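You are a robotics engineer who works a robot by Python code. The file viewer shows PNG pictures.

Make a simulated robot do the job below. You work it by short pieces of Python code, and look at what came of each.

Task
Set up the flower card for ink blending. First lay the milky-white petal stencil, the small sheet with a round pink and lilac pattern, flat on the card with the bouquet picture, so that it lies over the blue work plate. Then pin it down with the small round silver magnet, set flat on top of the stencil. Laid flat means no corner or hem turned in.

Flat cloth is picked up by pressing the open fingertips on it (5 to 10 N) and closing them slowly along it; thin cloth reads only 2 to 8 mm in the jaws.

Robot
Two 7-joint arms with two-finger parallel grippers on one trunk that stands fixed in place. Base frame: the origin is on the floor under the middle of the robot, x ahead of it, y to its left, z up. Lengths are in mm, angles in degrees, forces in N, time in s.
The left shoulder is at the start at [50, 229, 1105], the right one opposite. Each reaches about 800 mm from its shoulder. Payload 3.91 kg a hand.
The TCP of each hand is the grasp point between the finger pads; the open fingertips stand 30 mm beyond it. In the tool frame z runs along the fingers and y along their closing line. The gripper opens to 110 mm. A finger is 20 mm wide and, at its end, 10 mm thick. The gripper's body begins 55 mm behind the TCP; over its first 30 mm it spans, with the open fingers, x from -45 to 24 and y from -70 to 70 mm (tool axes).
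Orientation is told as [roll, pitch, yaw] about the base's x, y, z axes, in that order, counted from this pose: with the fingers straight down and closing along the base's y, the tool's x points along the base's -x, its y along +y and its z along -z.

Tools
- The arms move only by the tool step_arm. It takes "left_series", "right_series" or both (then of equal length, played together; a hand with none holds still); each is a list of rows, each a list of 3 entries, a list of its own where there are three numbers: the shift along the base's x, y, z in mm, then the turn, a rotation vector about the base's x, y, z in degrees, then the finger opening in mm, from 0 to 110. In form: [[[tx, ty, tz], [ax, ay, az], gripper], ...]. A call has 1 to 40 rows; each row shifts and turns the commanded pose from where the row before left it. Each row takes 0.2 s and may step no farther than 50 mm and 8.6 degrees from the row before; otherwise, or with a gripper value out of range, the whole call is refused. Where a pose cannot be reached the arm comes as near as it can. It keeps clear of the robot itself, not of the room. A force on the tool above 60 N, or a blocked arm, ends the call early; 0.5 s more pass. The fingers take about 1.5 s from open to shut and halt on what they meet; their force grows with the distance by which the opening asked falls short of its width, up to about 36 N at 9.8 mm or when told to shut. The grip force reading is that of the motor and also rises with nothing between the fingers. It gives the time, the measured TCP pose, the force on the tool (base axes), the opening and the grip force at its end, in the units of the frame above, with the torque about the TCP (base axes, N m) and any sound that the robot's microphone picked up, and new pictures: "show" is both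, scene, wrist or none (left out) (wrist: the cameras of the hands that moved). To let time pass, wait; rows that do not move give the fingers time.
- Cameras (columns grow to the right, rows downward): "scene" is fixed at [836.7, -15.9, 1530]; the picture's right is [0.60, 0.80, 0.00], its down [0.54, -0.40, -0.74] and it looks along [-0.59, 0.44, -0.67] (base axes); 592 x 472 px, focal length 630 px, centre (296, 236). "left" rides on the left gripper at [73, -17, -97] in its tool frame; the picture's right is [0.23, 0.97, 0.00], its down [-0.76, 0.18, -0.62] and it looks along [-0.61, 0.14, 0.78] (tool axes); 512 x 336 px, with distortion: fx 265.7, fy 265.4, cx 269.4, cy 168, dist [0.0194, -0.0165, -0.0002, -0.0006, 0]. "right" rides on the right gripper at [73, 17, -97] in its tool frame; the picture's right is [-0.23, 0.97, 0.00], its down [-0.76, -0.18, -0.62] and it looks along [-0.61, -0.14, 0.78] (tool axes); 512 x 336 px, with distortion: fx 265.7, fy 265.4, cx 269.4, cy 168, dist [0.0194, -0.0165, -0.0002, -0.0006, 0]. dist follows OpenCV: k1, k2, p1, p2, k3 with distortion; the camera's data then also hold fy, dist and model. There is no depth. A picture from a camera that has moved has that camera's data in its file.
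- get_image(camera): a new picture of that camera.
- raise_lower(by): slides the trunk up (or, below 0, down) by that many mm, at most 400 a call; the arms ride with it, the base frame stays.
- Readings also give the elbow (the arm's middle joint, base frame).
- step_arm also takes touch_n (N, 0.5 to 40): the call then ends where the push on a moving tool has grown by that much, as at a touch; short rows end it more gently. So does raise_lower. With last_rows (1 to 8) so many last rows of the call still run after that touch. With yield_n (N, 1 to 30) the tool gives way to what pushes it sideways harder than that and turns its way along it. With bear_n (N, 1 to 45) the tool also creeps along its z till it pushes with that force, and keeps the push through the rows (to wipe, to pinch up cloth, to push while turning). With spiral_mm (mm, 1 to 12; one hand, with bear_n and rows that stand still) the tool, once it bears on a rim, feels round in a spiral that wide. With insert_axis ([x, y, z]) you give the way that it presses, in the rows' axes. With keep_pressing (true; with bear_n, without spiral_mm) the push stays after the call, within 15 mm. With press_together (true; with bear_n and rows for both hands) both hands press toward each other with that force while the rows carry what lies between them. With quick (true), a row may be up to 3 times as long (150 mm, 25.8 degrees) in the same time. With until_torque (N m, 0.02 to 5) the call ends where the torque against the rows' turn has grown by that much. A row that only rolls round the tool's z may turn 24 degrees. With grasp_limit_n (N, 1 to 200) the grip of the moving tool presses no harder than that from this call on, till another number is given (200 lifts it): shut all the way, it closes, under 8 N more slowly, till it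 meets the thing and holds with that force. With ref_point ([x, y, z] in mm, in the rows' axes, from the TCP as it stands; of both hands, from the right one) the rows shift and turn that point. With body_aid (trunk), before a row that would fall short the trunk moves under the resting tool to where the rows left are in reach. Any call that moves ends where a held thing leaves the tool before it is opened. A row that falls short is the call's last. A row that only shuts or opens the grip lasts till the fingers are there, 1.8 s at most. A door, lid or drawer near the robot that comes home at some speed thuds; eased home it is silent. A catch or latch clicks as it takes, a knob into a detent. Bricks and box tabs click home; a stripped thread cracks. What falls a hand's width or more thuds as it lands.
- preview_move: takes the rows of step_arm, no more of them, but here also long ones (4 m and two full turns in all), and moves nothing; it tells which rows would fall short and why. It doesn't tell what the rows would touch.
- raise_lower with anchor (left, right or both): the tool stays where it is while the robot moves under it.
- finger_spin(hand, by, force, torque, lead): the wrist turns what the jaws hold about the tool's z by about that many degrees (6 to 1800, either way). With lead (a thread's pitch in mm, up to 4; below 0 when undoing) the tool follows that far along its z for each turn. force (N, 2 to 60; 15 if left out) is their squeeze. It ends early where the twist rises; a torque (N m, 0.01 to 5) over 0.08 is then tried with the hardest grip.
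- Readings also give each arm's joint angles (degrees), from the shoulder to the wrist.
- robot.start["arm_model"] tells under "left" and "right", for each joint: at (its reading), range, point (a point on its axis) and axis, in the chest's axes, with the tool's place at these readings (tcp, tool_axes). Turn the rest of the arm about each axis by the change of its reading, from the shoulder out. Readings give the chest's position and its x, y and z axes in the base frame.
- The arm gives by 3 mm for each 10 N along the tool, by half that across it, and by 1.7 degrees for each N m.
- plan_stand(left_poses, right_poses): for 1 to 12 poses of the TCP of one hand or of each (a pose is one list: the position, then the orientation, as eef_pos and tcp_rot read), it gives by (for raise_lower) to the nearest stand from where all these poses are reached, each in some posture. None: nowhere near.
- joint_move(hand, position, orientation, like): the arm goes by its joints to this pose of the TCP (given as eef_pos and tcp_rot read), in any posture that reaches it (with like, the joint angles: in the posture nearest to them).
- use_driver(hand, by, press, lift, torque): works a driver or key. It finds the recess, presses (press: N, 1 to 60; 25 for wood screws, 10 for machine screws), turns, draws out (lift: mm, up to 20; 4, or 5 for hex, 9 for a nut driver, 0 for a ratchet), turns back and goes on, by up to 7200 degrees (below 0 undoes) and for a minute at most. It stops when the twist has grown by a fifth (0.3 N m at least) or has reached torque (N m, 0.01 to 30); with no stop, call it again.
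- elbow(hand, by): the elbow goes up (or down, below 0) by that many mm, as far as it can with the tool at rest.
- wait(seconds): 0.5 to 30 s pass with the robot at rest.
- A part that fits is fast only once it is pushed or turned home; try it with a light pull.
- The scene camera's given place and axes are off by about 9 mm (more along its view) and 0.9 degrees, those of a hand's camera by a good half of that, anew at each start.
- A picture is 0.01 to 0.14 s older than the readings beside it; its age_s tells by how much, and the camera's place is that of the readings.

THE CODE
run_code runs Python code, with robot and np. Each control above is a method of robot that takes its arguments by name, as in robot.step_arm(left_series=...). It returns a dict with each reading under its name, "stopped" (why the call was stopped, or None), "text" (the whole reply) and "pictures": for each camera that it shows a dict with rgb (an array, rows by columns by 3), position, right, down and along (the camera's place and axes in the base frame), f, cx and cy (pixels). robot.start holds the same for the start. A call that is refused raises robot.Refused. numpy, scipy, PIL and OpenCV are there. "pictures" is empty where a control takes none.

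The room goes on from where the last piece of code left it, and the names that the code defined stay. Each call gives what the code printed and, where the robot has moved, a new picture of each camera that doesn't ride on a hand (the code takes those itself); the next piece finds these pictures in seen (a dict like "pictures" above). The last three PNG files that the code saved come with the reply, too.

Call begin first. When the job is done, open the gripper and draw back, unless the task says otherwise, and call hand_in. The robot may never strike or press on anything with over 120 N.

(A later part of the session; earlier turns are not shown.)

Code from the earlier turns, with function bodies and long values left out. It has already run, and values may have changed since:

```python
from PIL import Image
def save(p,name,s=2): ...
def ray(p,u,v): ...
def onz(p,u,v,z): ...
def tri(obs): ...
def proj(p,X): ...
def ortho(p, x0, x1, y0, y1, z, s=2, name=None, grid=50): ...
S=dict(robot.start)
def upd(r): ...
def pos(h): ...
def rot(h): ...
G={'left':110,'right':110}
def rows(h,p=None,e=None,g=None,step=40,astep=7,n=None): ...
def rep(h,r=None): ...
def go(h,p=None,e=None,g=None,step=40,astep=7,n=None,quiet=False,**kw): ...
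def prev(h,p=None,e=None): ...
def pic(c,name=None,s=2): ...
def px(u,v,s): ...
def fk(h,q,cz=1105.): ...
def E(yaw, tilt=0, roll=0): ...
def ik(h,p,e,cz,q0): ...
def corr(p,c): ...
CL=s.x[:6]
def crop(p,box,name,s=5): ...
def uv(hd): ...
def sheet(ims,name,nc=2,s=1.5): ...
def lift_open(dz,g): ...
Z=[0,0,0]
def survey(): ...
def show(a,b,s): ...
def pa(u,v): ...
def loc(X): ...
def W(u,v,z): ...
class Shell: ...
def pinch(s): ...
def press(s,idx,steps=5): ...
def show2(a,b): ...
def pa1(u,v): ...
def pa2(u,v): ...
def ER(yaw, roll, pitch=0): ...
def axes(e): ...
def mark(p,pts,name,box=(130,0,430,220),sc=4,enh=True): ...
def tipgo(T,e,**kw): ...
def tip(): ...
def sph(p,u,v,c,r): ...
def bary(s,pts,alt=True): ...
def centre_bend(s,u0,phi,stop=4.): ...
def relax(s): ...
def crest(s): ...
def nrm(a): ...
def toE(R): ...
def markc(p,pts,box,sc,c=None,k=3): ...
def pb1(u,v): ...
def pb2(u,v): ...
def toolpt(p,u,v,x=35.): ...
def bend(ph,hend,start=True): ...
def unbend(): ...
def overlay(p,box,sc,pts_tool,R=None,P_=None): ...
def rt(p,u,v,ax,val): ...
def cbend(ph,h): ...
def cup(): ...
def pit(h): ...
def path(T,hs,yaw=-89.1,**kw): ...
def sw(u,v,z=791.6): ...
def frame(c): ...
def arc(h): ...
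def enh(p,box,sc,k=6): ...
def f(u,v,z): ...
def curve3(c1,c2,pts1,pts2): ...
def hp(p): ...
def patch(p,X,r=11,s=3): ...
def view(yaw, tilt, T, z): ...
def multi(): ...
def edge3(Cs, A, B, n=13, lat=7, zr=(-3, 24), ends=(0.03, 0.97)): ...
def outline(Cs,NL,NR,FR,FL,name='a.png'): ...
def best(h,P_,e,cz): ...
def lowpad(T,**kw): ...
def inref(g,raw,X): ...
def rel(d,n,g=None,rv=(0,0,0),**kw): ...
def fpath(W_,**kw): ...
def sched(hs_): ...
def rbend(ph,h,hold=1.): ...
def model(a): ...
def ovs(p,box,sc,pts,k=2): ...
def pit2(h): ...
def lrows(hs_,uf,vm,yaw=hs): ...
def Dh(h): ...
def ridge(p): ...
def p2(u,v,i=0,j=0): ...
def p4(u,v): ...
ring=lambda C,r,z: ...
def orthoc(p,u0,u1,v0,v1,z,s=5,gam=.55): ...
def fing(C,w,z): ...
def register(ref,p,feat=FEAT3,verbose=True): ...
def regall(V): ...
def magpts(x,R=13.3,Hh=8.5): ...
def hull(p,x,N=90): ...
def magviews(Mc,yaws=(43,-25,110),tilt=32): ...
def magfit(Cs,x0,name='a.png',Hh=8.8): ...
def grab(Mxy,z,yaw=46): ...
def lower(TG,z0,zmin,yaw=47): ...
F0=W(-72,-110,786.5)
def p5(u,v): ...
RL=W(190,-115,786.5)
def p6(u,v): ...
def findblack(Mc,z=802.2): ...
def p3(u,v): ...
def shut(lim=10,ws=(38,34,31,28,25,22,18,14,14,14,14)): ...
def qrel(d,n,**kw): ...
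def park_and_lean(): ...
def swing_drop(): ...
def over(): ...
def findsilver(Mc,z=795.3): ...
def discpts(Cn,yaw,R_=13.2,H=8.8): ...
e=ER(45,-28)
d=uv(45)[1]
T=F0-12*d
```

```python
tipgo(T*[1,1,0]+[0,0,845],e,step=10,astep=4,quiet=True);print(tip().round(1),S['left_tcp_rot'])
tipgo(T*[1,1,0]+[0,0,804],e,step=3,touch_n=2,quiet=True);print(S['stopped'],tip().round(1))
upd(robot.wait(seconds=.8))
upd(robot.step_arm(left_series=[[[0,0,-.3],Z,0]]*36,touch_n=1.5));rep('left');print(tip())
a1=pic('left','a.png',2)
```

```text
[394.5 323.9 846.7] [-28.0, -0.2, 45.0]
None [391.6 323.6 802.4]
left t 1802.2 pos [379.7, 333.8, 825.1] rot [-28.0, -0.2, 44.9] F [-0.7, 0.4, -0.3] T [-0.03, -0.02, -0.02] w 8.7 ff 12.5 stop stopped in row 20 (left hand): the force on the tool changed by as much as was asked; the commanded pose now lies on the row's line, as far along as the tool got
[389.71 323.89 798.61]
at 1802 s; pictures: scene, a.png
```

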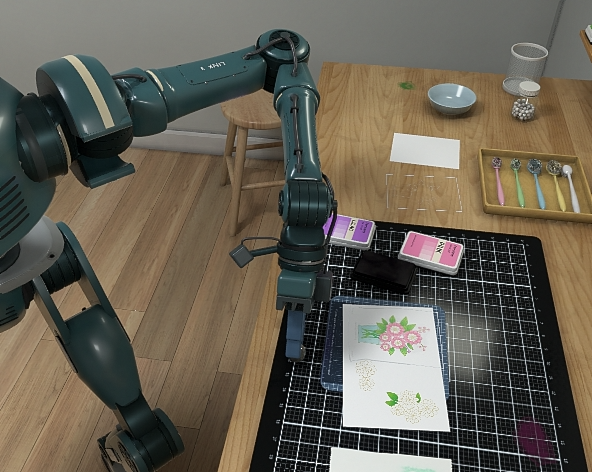

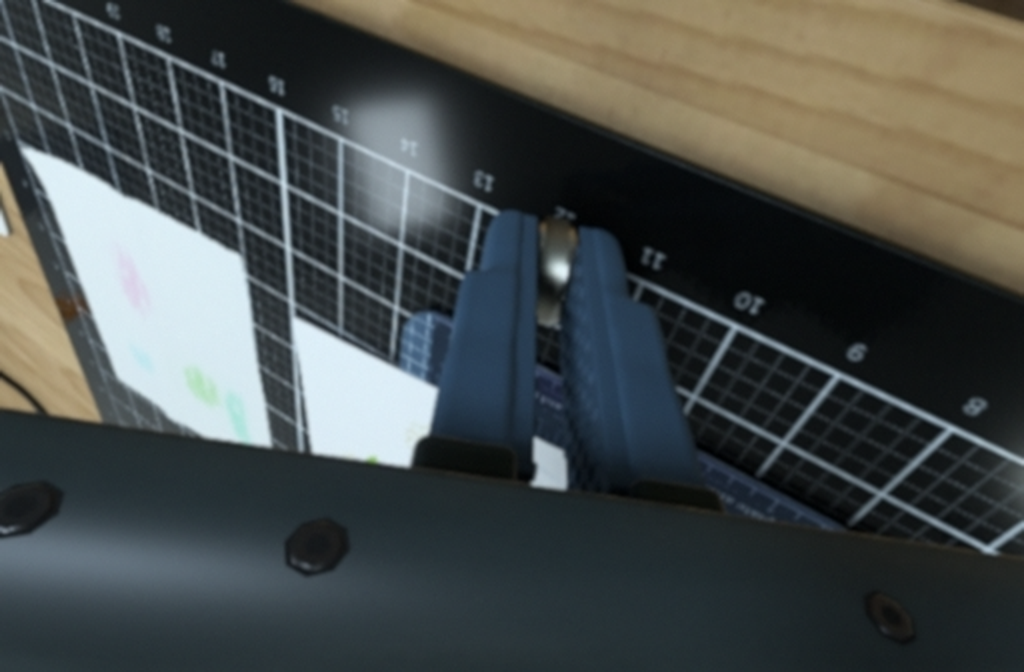

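```python
rs=[[Z,Z,w] for w in (6,10,14,17,20,20)]
for i in range(8): rs.append([list(map(float,d*1.5+[0,0,.4])),Z,20+min(14,3*(i//1)) if i%2==0 or True else 0])
for i in range(6): rs.append([list(map(float,d*1.5+[0,0,.6])),Z,34])
upd(robot.step_arm(left_series=rs));G['left']=34;rep('left');upd(robot.wait(seconds=1.5))
a1=pic('left','a.png',2)
```

```text
left t 1806.5 pos [366.4, 347.5, 833.0] rot [-28.1, -0.1, 45.0] F [0.8, -0.2, 0.0] T [0.02, -0.02, 0.01] w 33.7 ff 0.1 stop None
at 1808 s; pictures: scene, a.png
```

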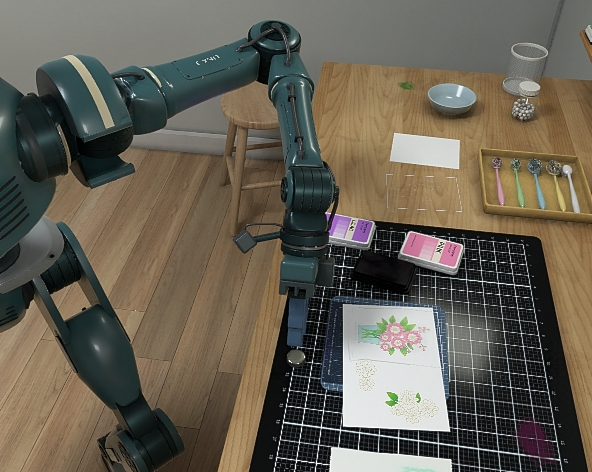

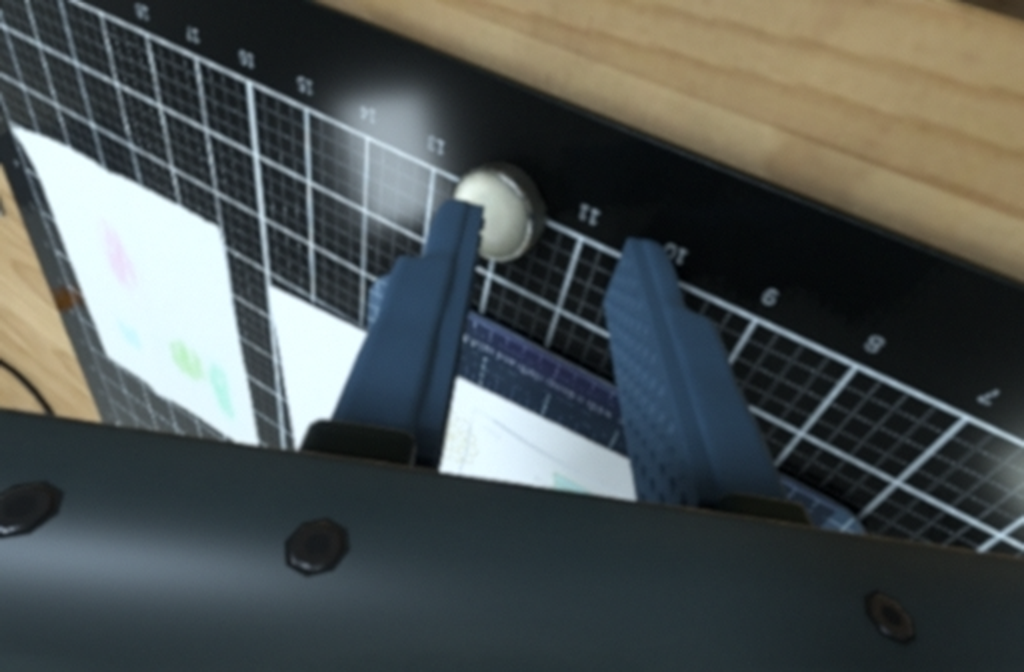

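```python
qrel([0,0,15.],6);qrel([0,0,40.],5)
go('left',F0*[1,1,0]+[0,0,865],E(46,0),g=44,step=8,astep=5,quiet=True);go('left',F0*[1,1,0]+[0,0,842],step=4,quiet=True);upd(robot.wait(seconds=.8))
Mg,pp=findsilver(F0);print(loc(Mg))
go('left',F0*[1,1,0]+[0,0,885],step=8,quiet=True)
go('left',W(-10,-64,885),E(43,10),g=110,step=12,quiet=True)
Cs=multi()
sheet([p['rgb'] for p in Cs],'a.png',2,1.5)
```

```text
1360 [392.37 326.45 795.3 ]
[ -69.51 -120.45    3.7 ]
at 1834 s; pictures: scene, a.png
```

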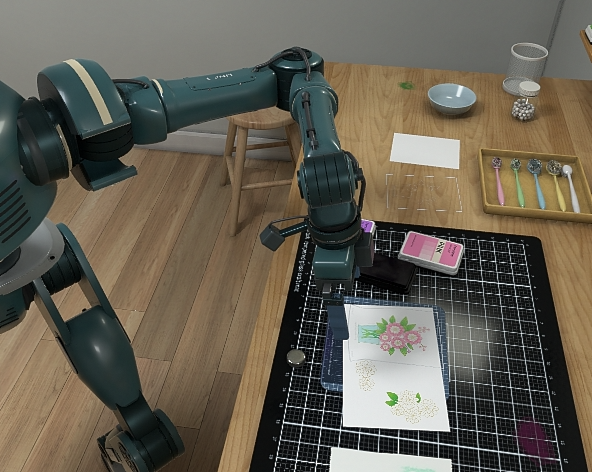

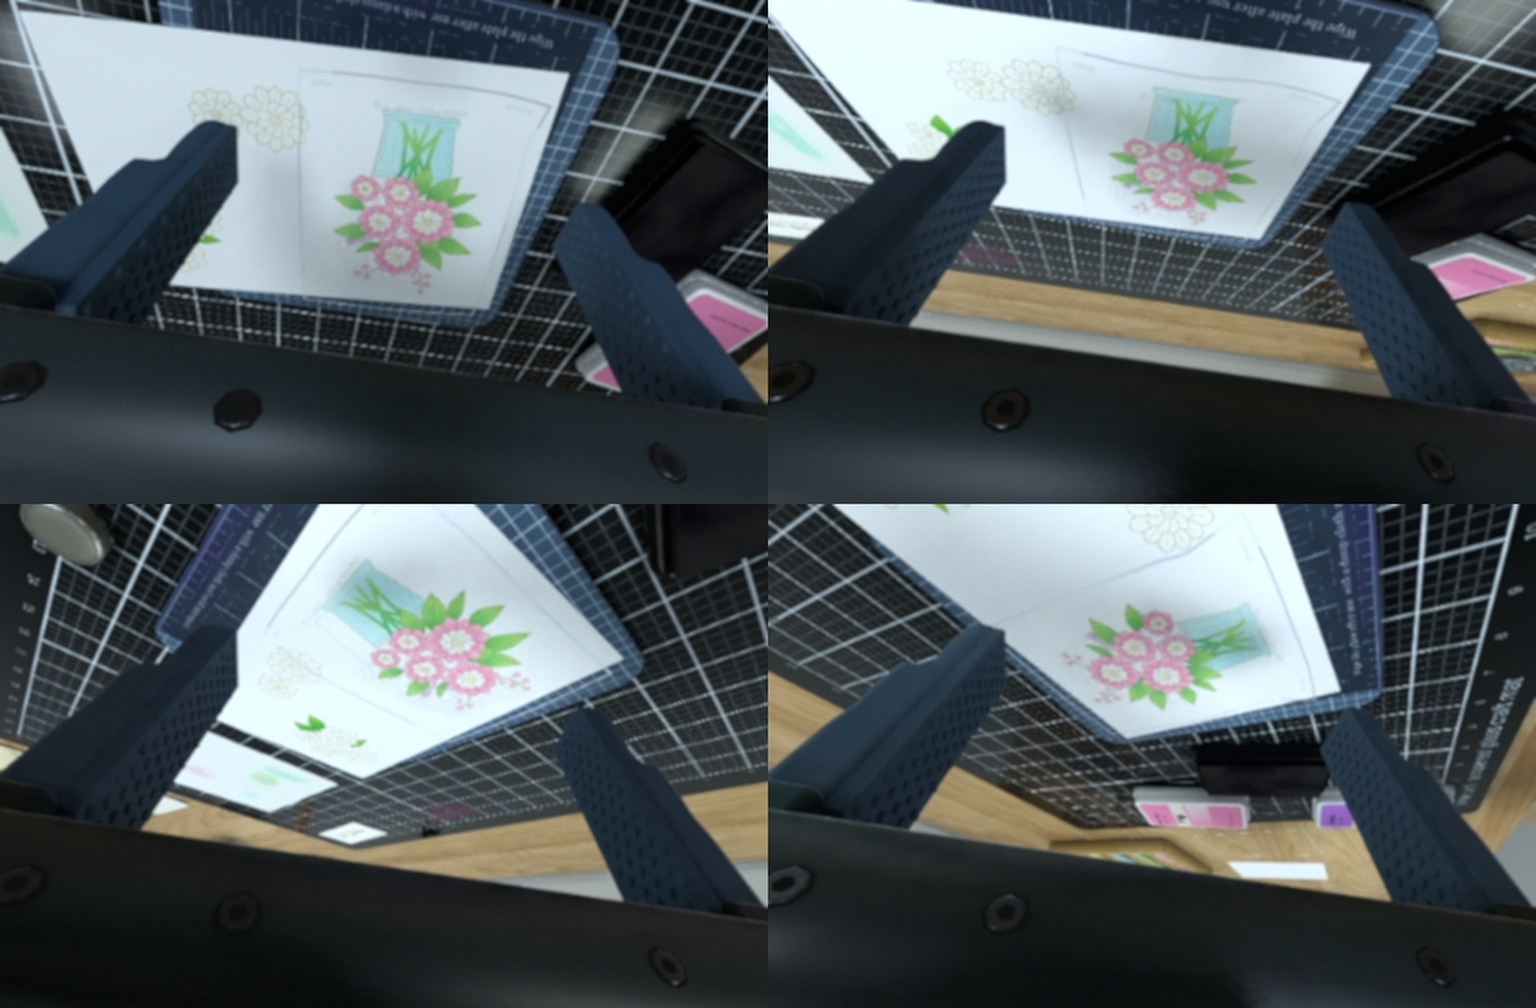

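```python
Cr=regall(Cs)
Es=outline(Cr,(-3,-10),(7,-112),(138,-102),(130,4))
Image.fromarray(orthoc(Cr[0],-30,160,-135,25,794,5,1.3)).save('b.png')
```

```text
reg 9 [-0.5   0.4  -0.67 -0.13  0.01 -0.2 ] 0.08 0.38
reg 8 [-1.09 -2.23 -0.71 -0.49 -0.18  0.1 ] 0.13 0.39
reg 9 [-0.86  1.34  1.4   0.29  0.05  0.17] 0.09 0.29
front [ -5. -13.] [   6. -109.] z [4.5, 4.5, 4.5, 5.5, 6.0, 7.5, 8.5, 8.5, 7.5, 7.0, 5.5, 4.0, 2.0]
right [  11. -112.] [ 134. -100.] z [3.0, 5.0, 7.0, 6.5, 6.0, 5.0, 5.0, 4.5, 3.5, 3.0, 1.5, 1.0, 3.5]
left [ 1. -9.] [126.   8.] z [5.0, 2.0, 1.5, 1.5, 1.5, 3.0, 3.0, 2.5, 2.0, 1.5, 0.5, 1.0, -1.5]
far [125.   0.] [136. -99.] z [-1.5, -1.0, -1.0, -1.0, 0.0, 0.5, 1.0, 0.5, 0.5, 1.0, 1.0, 1.0, 2.5]
at 1834 s; pictures: a.png, b.png
```

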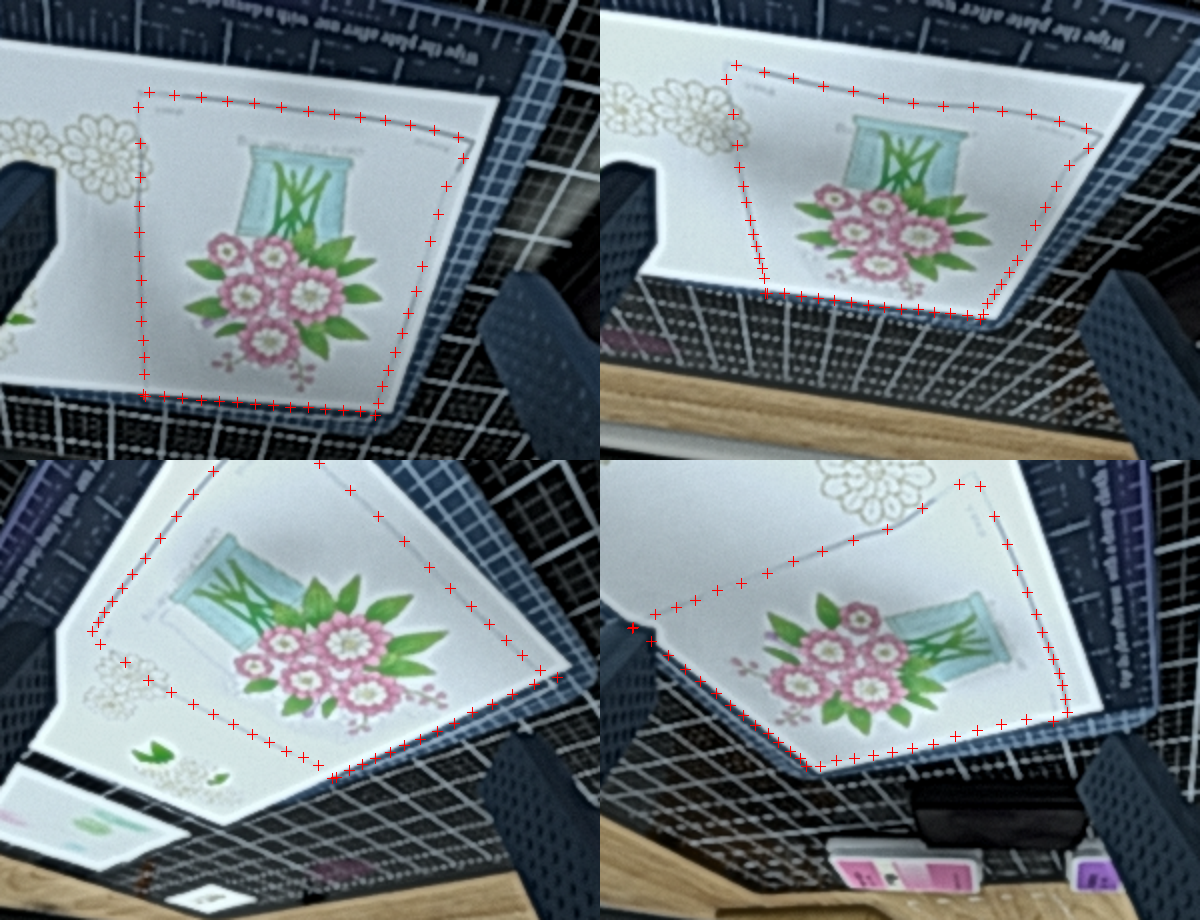

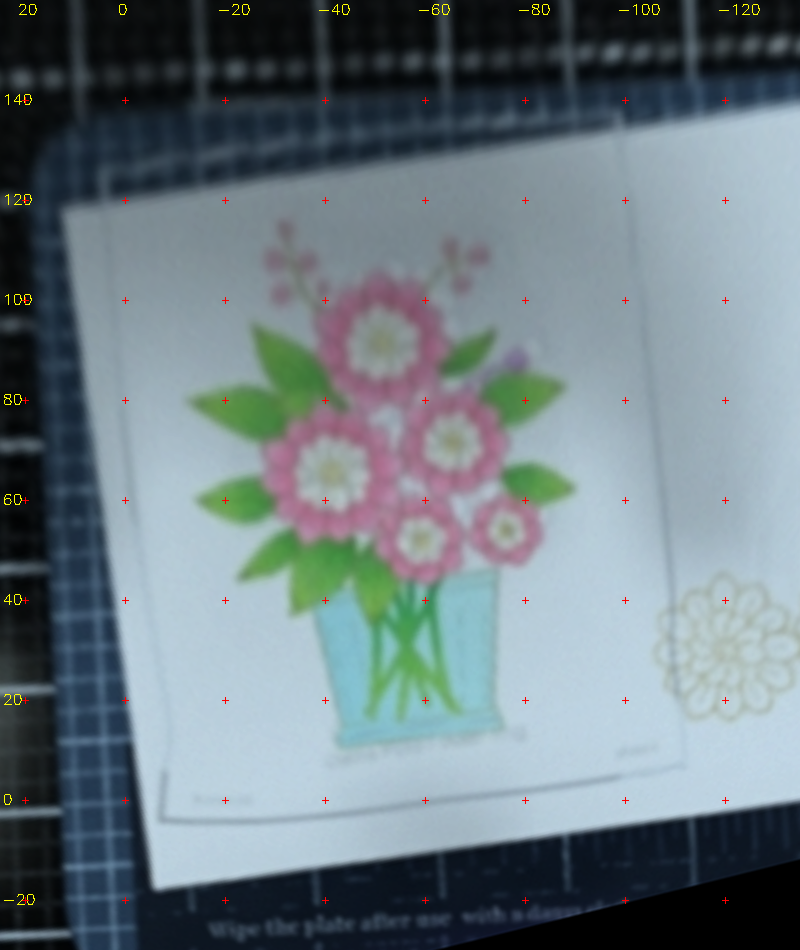

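```python
go('left',Mg*[1,1,0]+[0,0,880],E(46,0),g=42,step=12,astep=5,quiet=True)
zg,a1,a2=grab(Mg[:2],820.5);print('zg',zg)
TG=W(34,-68,0)
a3=lower(TG,zg+5.1+8,zg+5.1+1.0)
sheet([markc(p,[],(190,40,370,220),3,None,0) for p in (a1,a2,a3)],'a.png',3,1)
```

```text
left t 1847.8 pos [392.6, 327.5, 820.8] rot [0.2, 0.0, 45.8] F [0.4, 0.5, -0.1] T [0.01, -0.01, -0.02] w 26.2 ff 7.0 stop None
left t 1849.5 pos [393.9, 326.3, 829.5] rot [0.2, 0.0, 45.8] F [-0.5, -0.1, 0.5] T [0.01, 0.0, -0.01] w 26.2 ff 6.9 stop None
left t 1851.8 pos [394.1, 328.9, 865.0] rot [0.2, 0.0, 45.9] F [0.2, 0.5, -0.6] T [-0.03, 0.0, -0.02] w 26.2 ff 7.1 stop None
zg 820.8
free -0.2
[ 33.9 -66.6  43.4] bottom over card 9.1 support 0.17
[ 33.9 -68.5  42.8] bottom over card 8.5 support 0.21
[ 35.8 -68.   42.6] bottom over card 8.3 support 0.36
at 1887 s; pictures: scene, a.png
```

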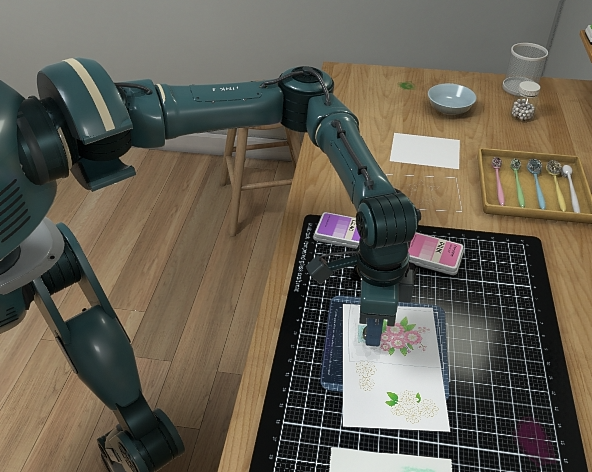

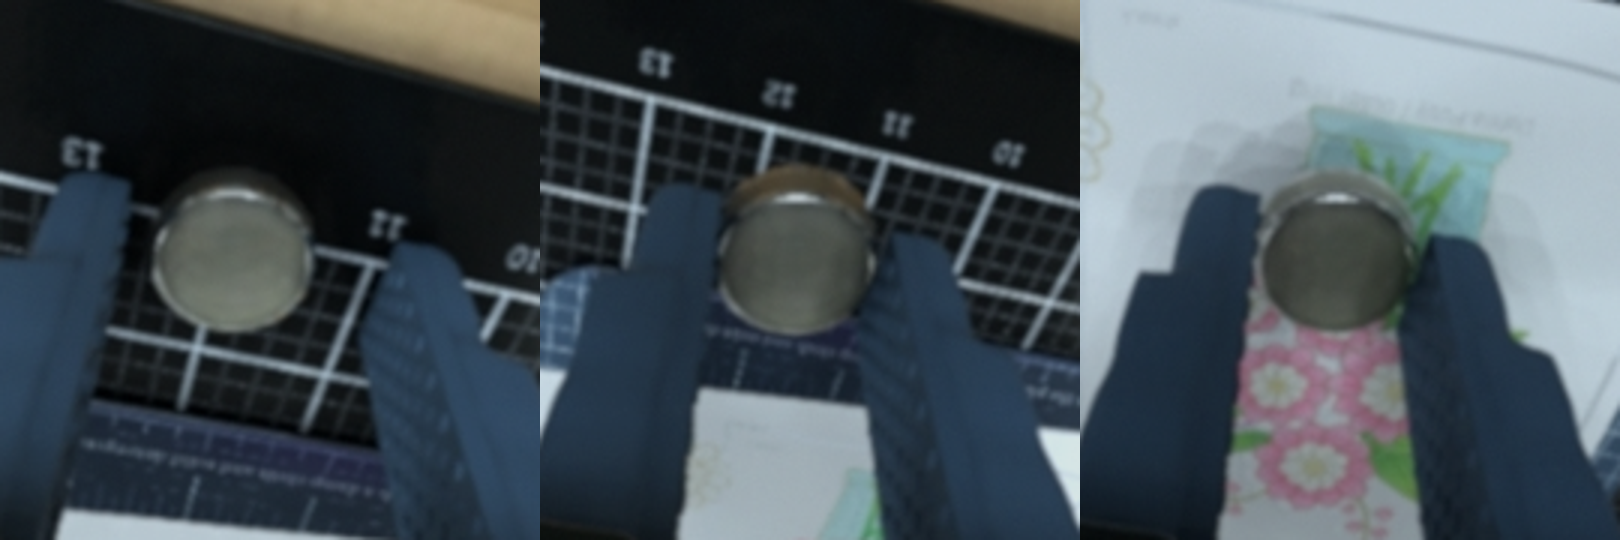

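```python
log=[];ims=[]
def meas(t=10):
    upd(robot.wait(seconds=t));f=np.array(S['left_mean force']);h=pos('left')[2]-zg-5.1;log.append((h,*f));print(loc(pos('left')).round(1),'h',round(h,1),f)
qrel([0,0,5.],5);meas(12)
for dz in (-3,-2,-1.5,-1.5,-1,-1):
    qrel([0,0,dz],6,touch_n=1.6);meas(12);ims.append(pic('left'))
    if S['stopped']: break
sheet([markc(p,[],(150,0,410,200),2,None,2) for p in ims],'a.png',3,1)
```

```text
[ 34.4 -68.2  45.3] h 11.0 [ 0.04  0.03 -0.24]
[ 35.6 -68.   42.1] h 7.8 [ 0.04 -0.1  -0.02]
[ 35.2 -66.8  42. ] h 7.7 [-0.07  0.    0.13]
[ 35.7 -67.7  40.6] h 6.3 [ 0.   -0.04  0.43]
[ 34.3 -68.3  39.9] h 5.6 [0.07 0.15 0.33]
[ 34.9 -68.3  37.6] h 3.3 [ 0.11 -0.04 -0.01]
[ 34.4 -68.2  37.1] h 2.8 [-0.01  0.08 -0.04]
at 1980 s; pictures: scene, a.png
```

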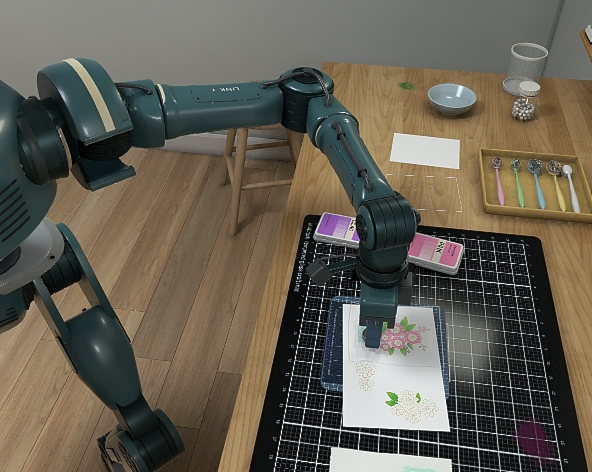

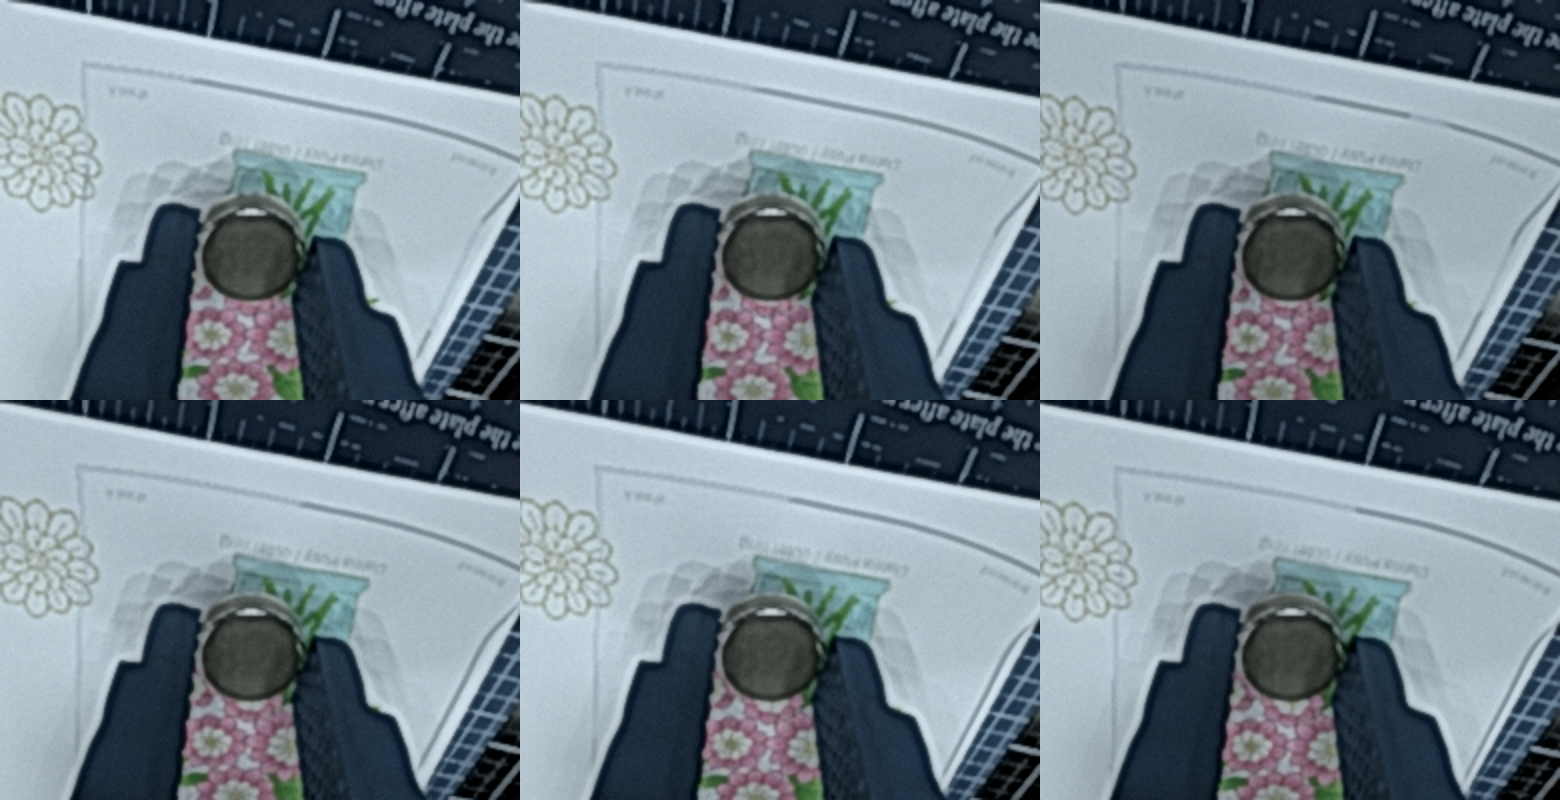

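```python
p=pic('left');b=pic('scene')
Image.fromarray(markc(p,[],(130,0,512,230),4,None,3)).save('a.png')
Image.fromarray(markc(b,[],(320,290,460,400),8,None,3)).save('b.png')
```

```text
at 1980 s; pictures: a.png, b.png
```

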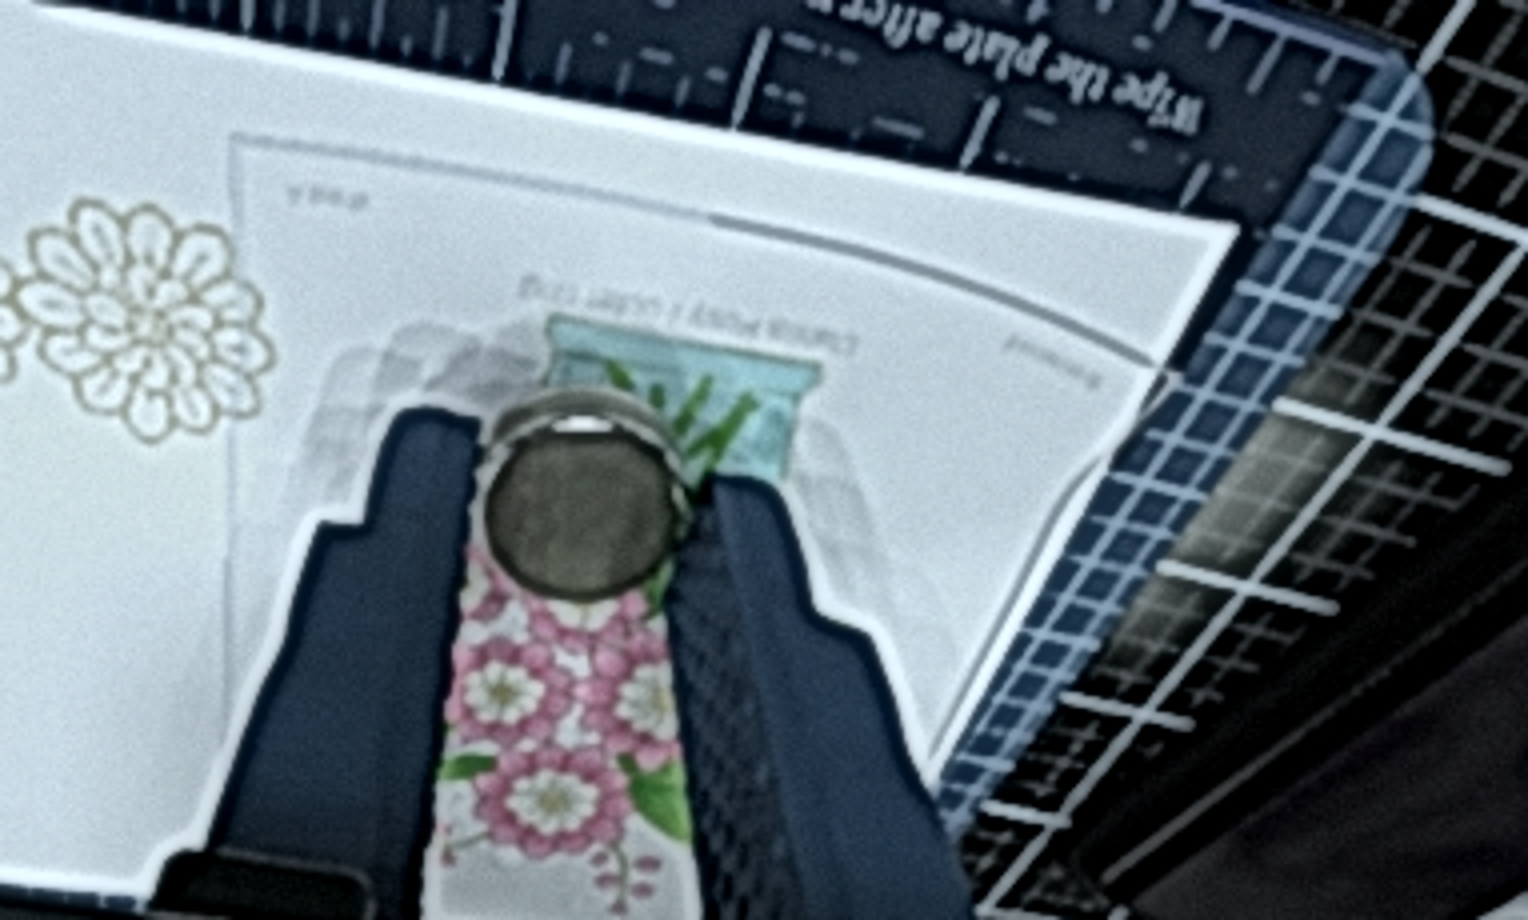

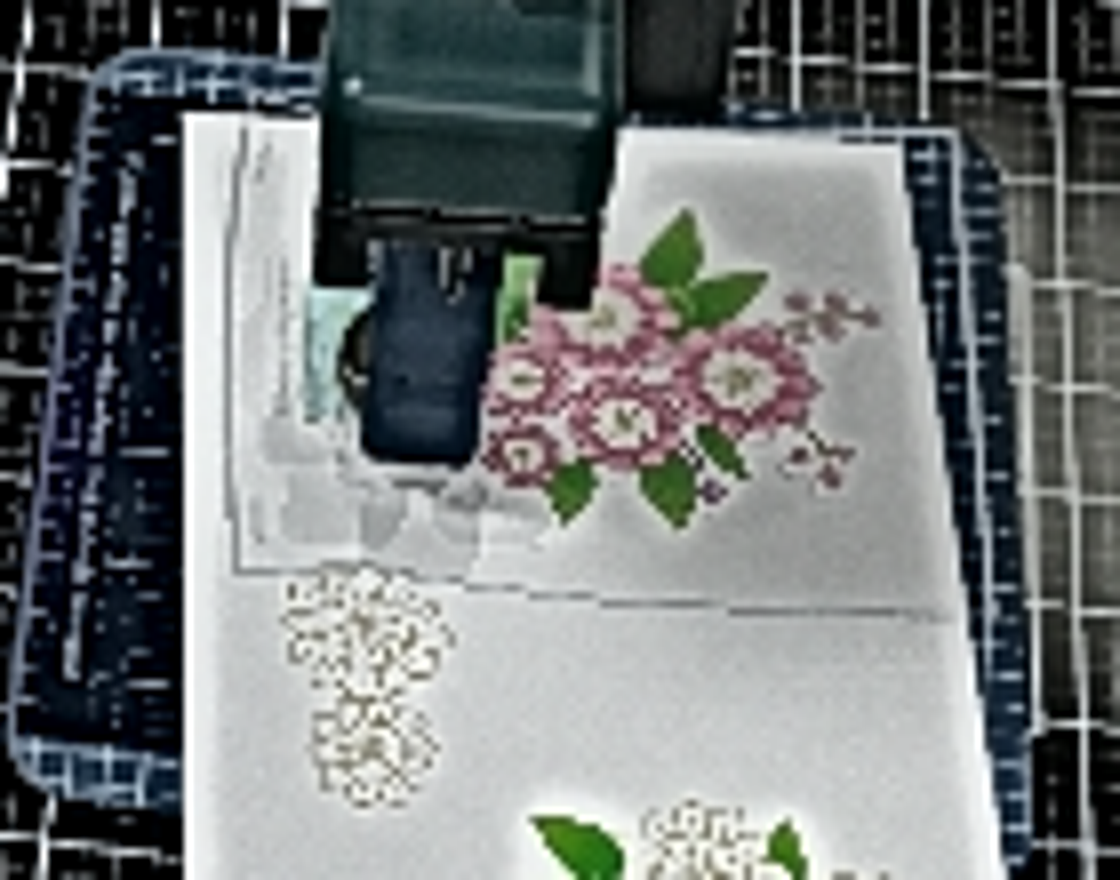

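```python
c=corr(p,CL)
for z in (0,5,10,15,20,25): print(z,loc(onz(c,423.5,93.5,791.6+z)).round(1))
print('card corner',loc(onz(c,130+1240/4,226/4,791.6)).round(1), 'NR',loc(onz(c,130+233/4,133/4,792.6)).round(1))
ims=[p]
for dz in (2,2,2,2,4):
    qrel([0,0,dz],6);meas(8);ims.append(pic('left'))
sheet([markc(p,[],(170,0,470,200),2,None,2) for p in ims],'a.png',3,1)
```

```text
0 [-0.1  1.1  0. ]
5 [-1.2 -2.4  5. ]
10 [-2.4 -5.9 10. ]
15 [-3.5 -9.4 15. ]
20 [ -4.6 -12.9  20. ]
25 [ -5.7 -16.4  25. ]
card corner [-17.2  -3.1   0. ] NR [   7.2 -113.2    1. ]
[ 36.1 -68.9  37.8] h 3.5 [-0.14  0.02  0.01]
[ 36.1 -69.   38.8] h 4.5 [ 0.04  0.   -0.18]
[ 34.3 -67.4  41.6] h 7.3 [ 0.11  0.   -0.23]
[ 35.4 -67.7  44.1] h 9.8 [-0.07 -0.05 -0.26]
[ 35.3 -66.6  47.4] h 13.1 [ 0.01  0.   -0.32]
at 2027 s; pictures: scene, a.png
```

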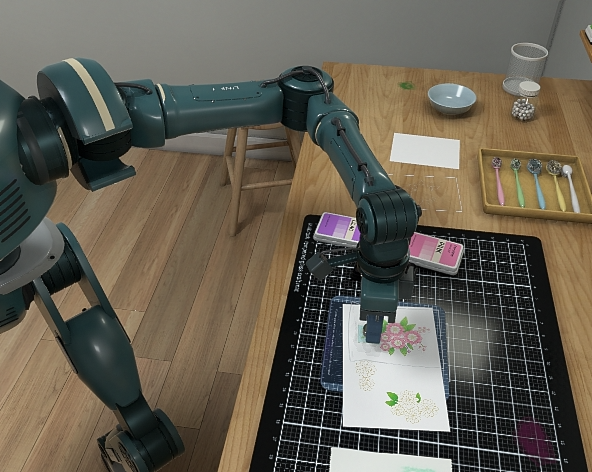

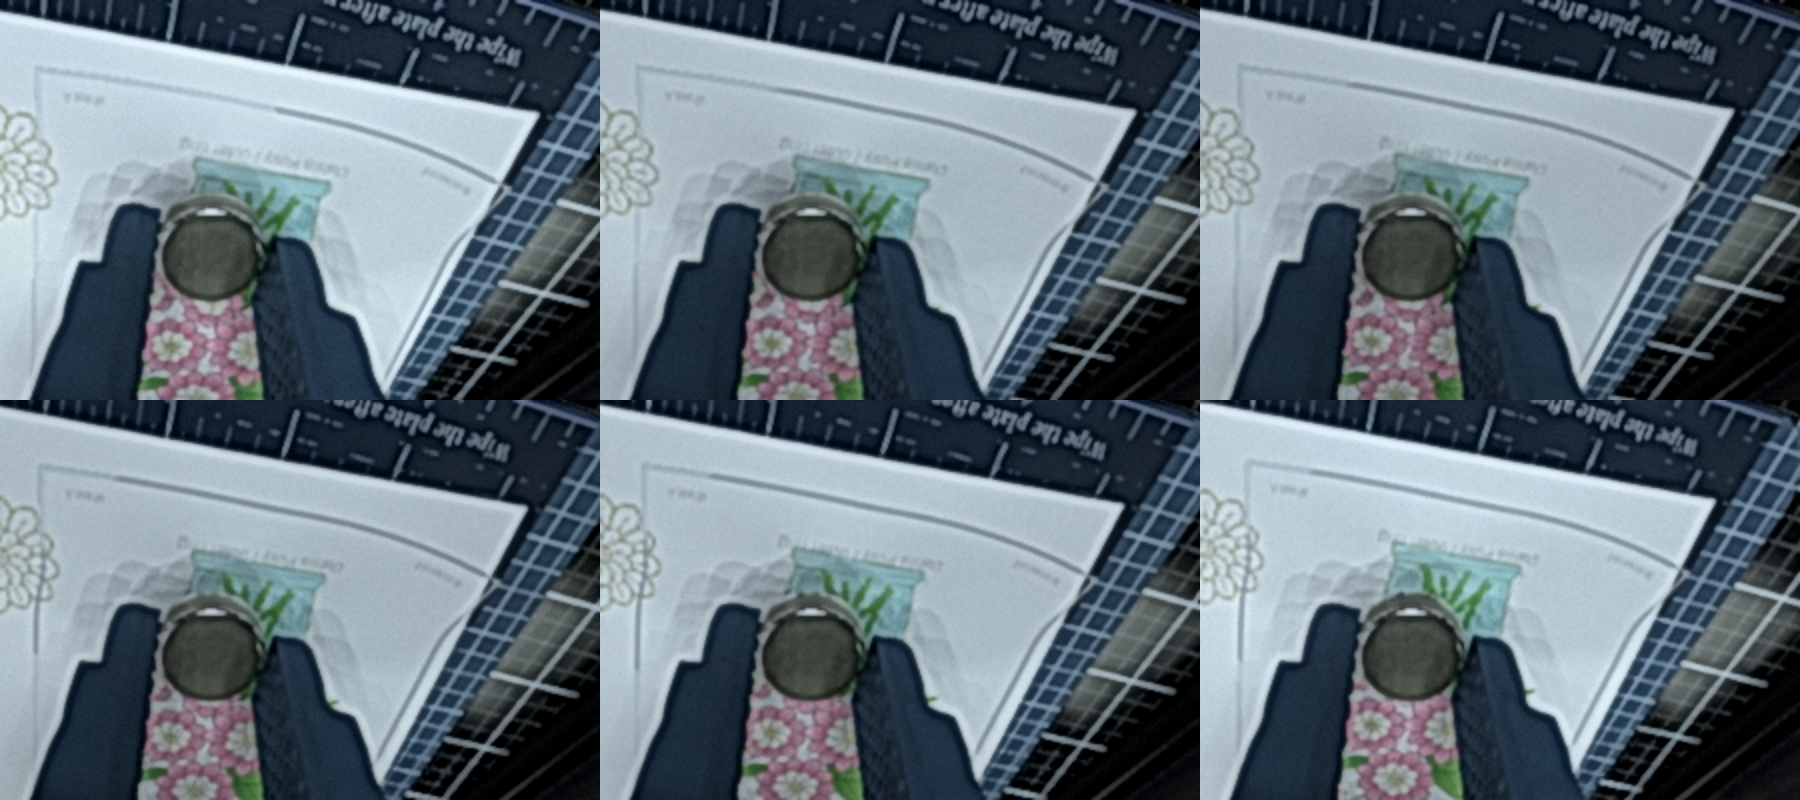

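```python
import time; t0=time.time()
go('left',W(34,-68,0)*[1,1,0]+[0,0,850],E(47,0),step=3,quiet=True);upd(robot.wait(seconds=1));ims=[pic('left')]
upd(robot.wait(seconds=30));ims.append(pic('left'))
go('left',W(14,-30,0)+[0,0,850],E(47,0),step=5,quiet=True);meas(8);ims.append(pic('left'))
for hh in (12,9,6.5):
    go('left',W(14,-30,0)+[0,0,zg+5.1+hh],step=.6,touch_n=1.6,quiet=True);meas(8);ims.append(pic('left'))
    if S['stopped']: break
sheet([markc(p,[],(110,0,450,200),2,None,2) for p in ims],'a.png',3,.9);print(time.time()-t0)
```

```text
[ 12.4 -30.4  59.3] h 25.0 [-0.09 -0.05 -0.31]
[ 16.  -27.7  45.4] h 11.1 [ 0.03 -0.02 -0.21]
[ 13.9 -30.7  42.3] h 8.0 [-0.03 -0.02 -0.2 ]
[ 13.7 -29.1  42.2] h 7.9 [-0.01  0.13 -0.23]
50.28324556350708
at 2101 s; pictures: scene, a.png
```

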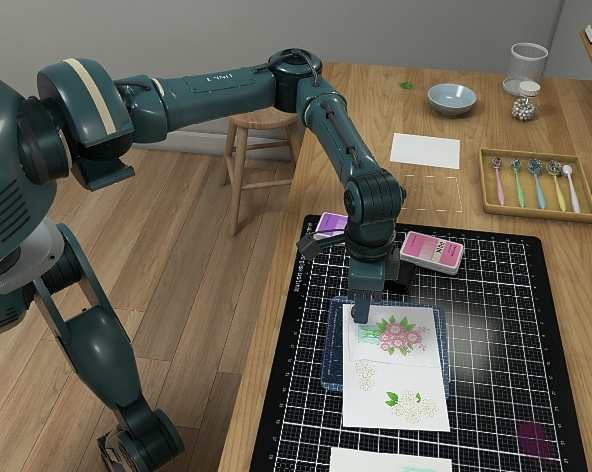

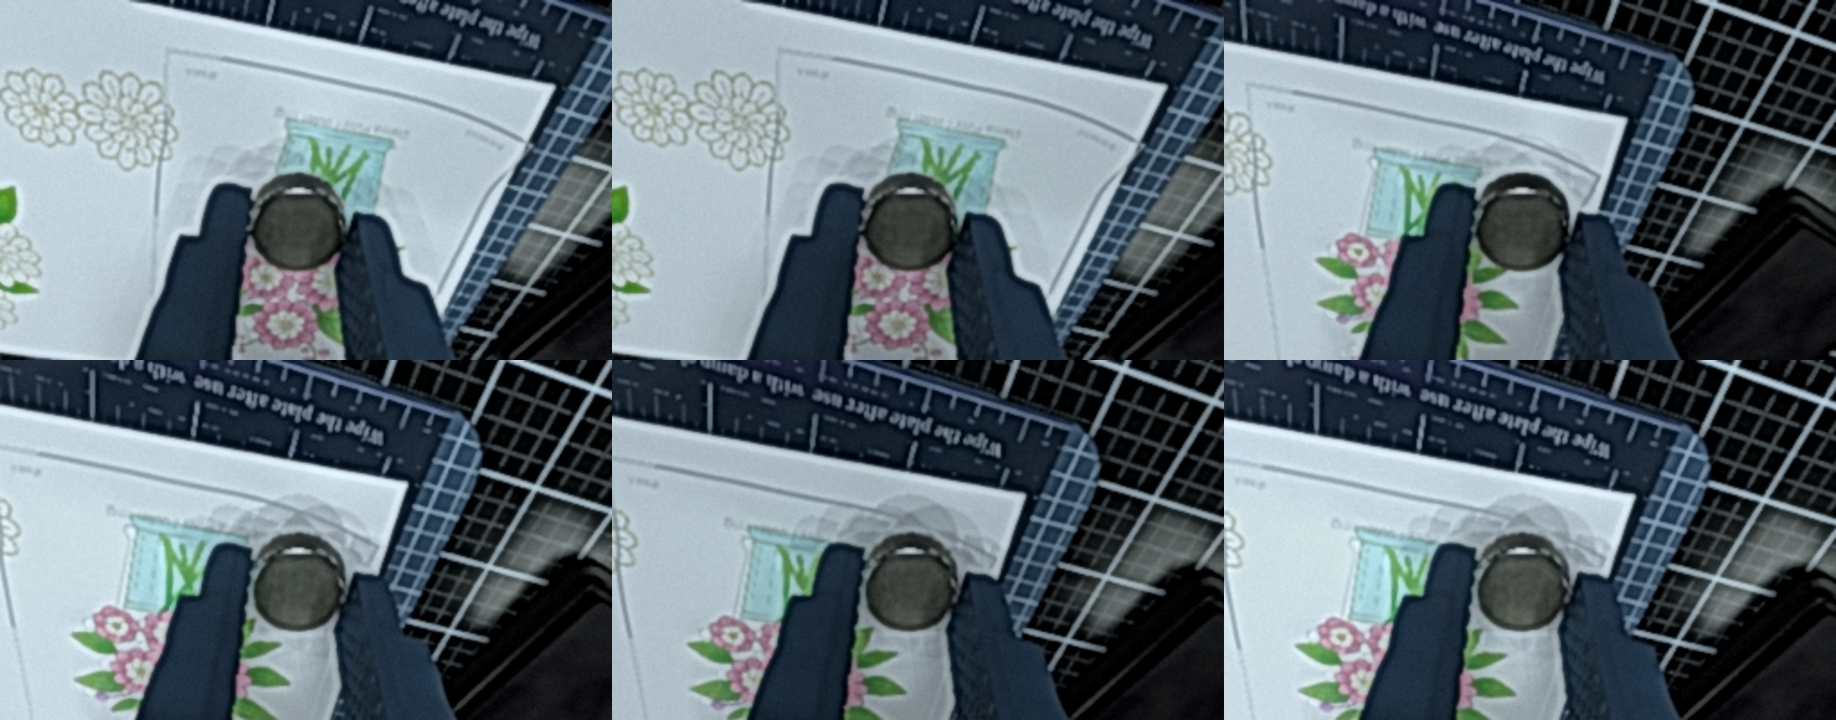

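```python
ims=[]
for k in range(5):
    qrel([0,0,-1.4],6,touch_n=1.6);st=S['stopped'];meas(8);ims.append(pic('left'))
    if st or log[-1][3]>.4 or log[-1][0]<1.8: break
print(st)
sheet([markc(p,[],(110,0,370,200),2,None,2) for p in ims],'a.png',3,1.1)
b=pic('scene');Image.fromarray(markc(b,[],(320,290,460,400),8,None,3)).save('b.png')
```

```text
[ 13.4 -29.   41. ] h 6.7 [-0.05  0.06 -0.31]
[ 13.  -29.1  38.5] h 4.2 [ 0.05 -0.04 -0.21]
[ 13.  -29.1  38.5] h 4.2 [-0.02 -0.03 -0.26]
[ 13.2 -28.4  37.8] h 3.5 [ 0.06 -0.12 -0.19]
[ 14.1 -28.9  35.4] h 1.1 [ 0.05 -0.04  0.08]
None
at 2148 s; pictures: scene, a.png, b.png
```

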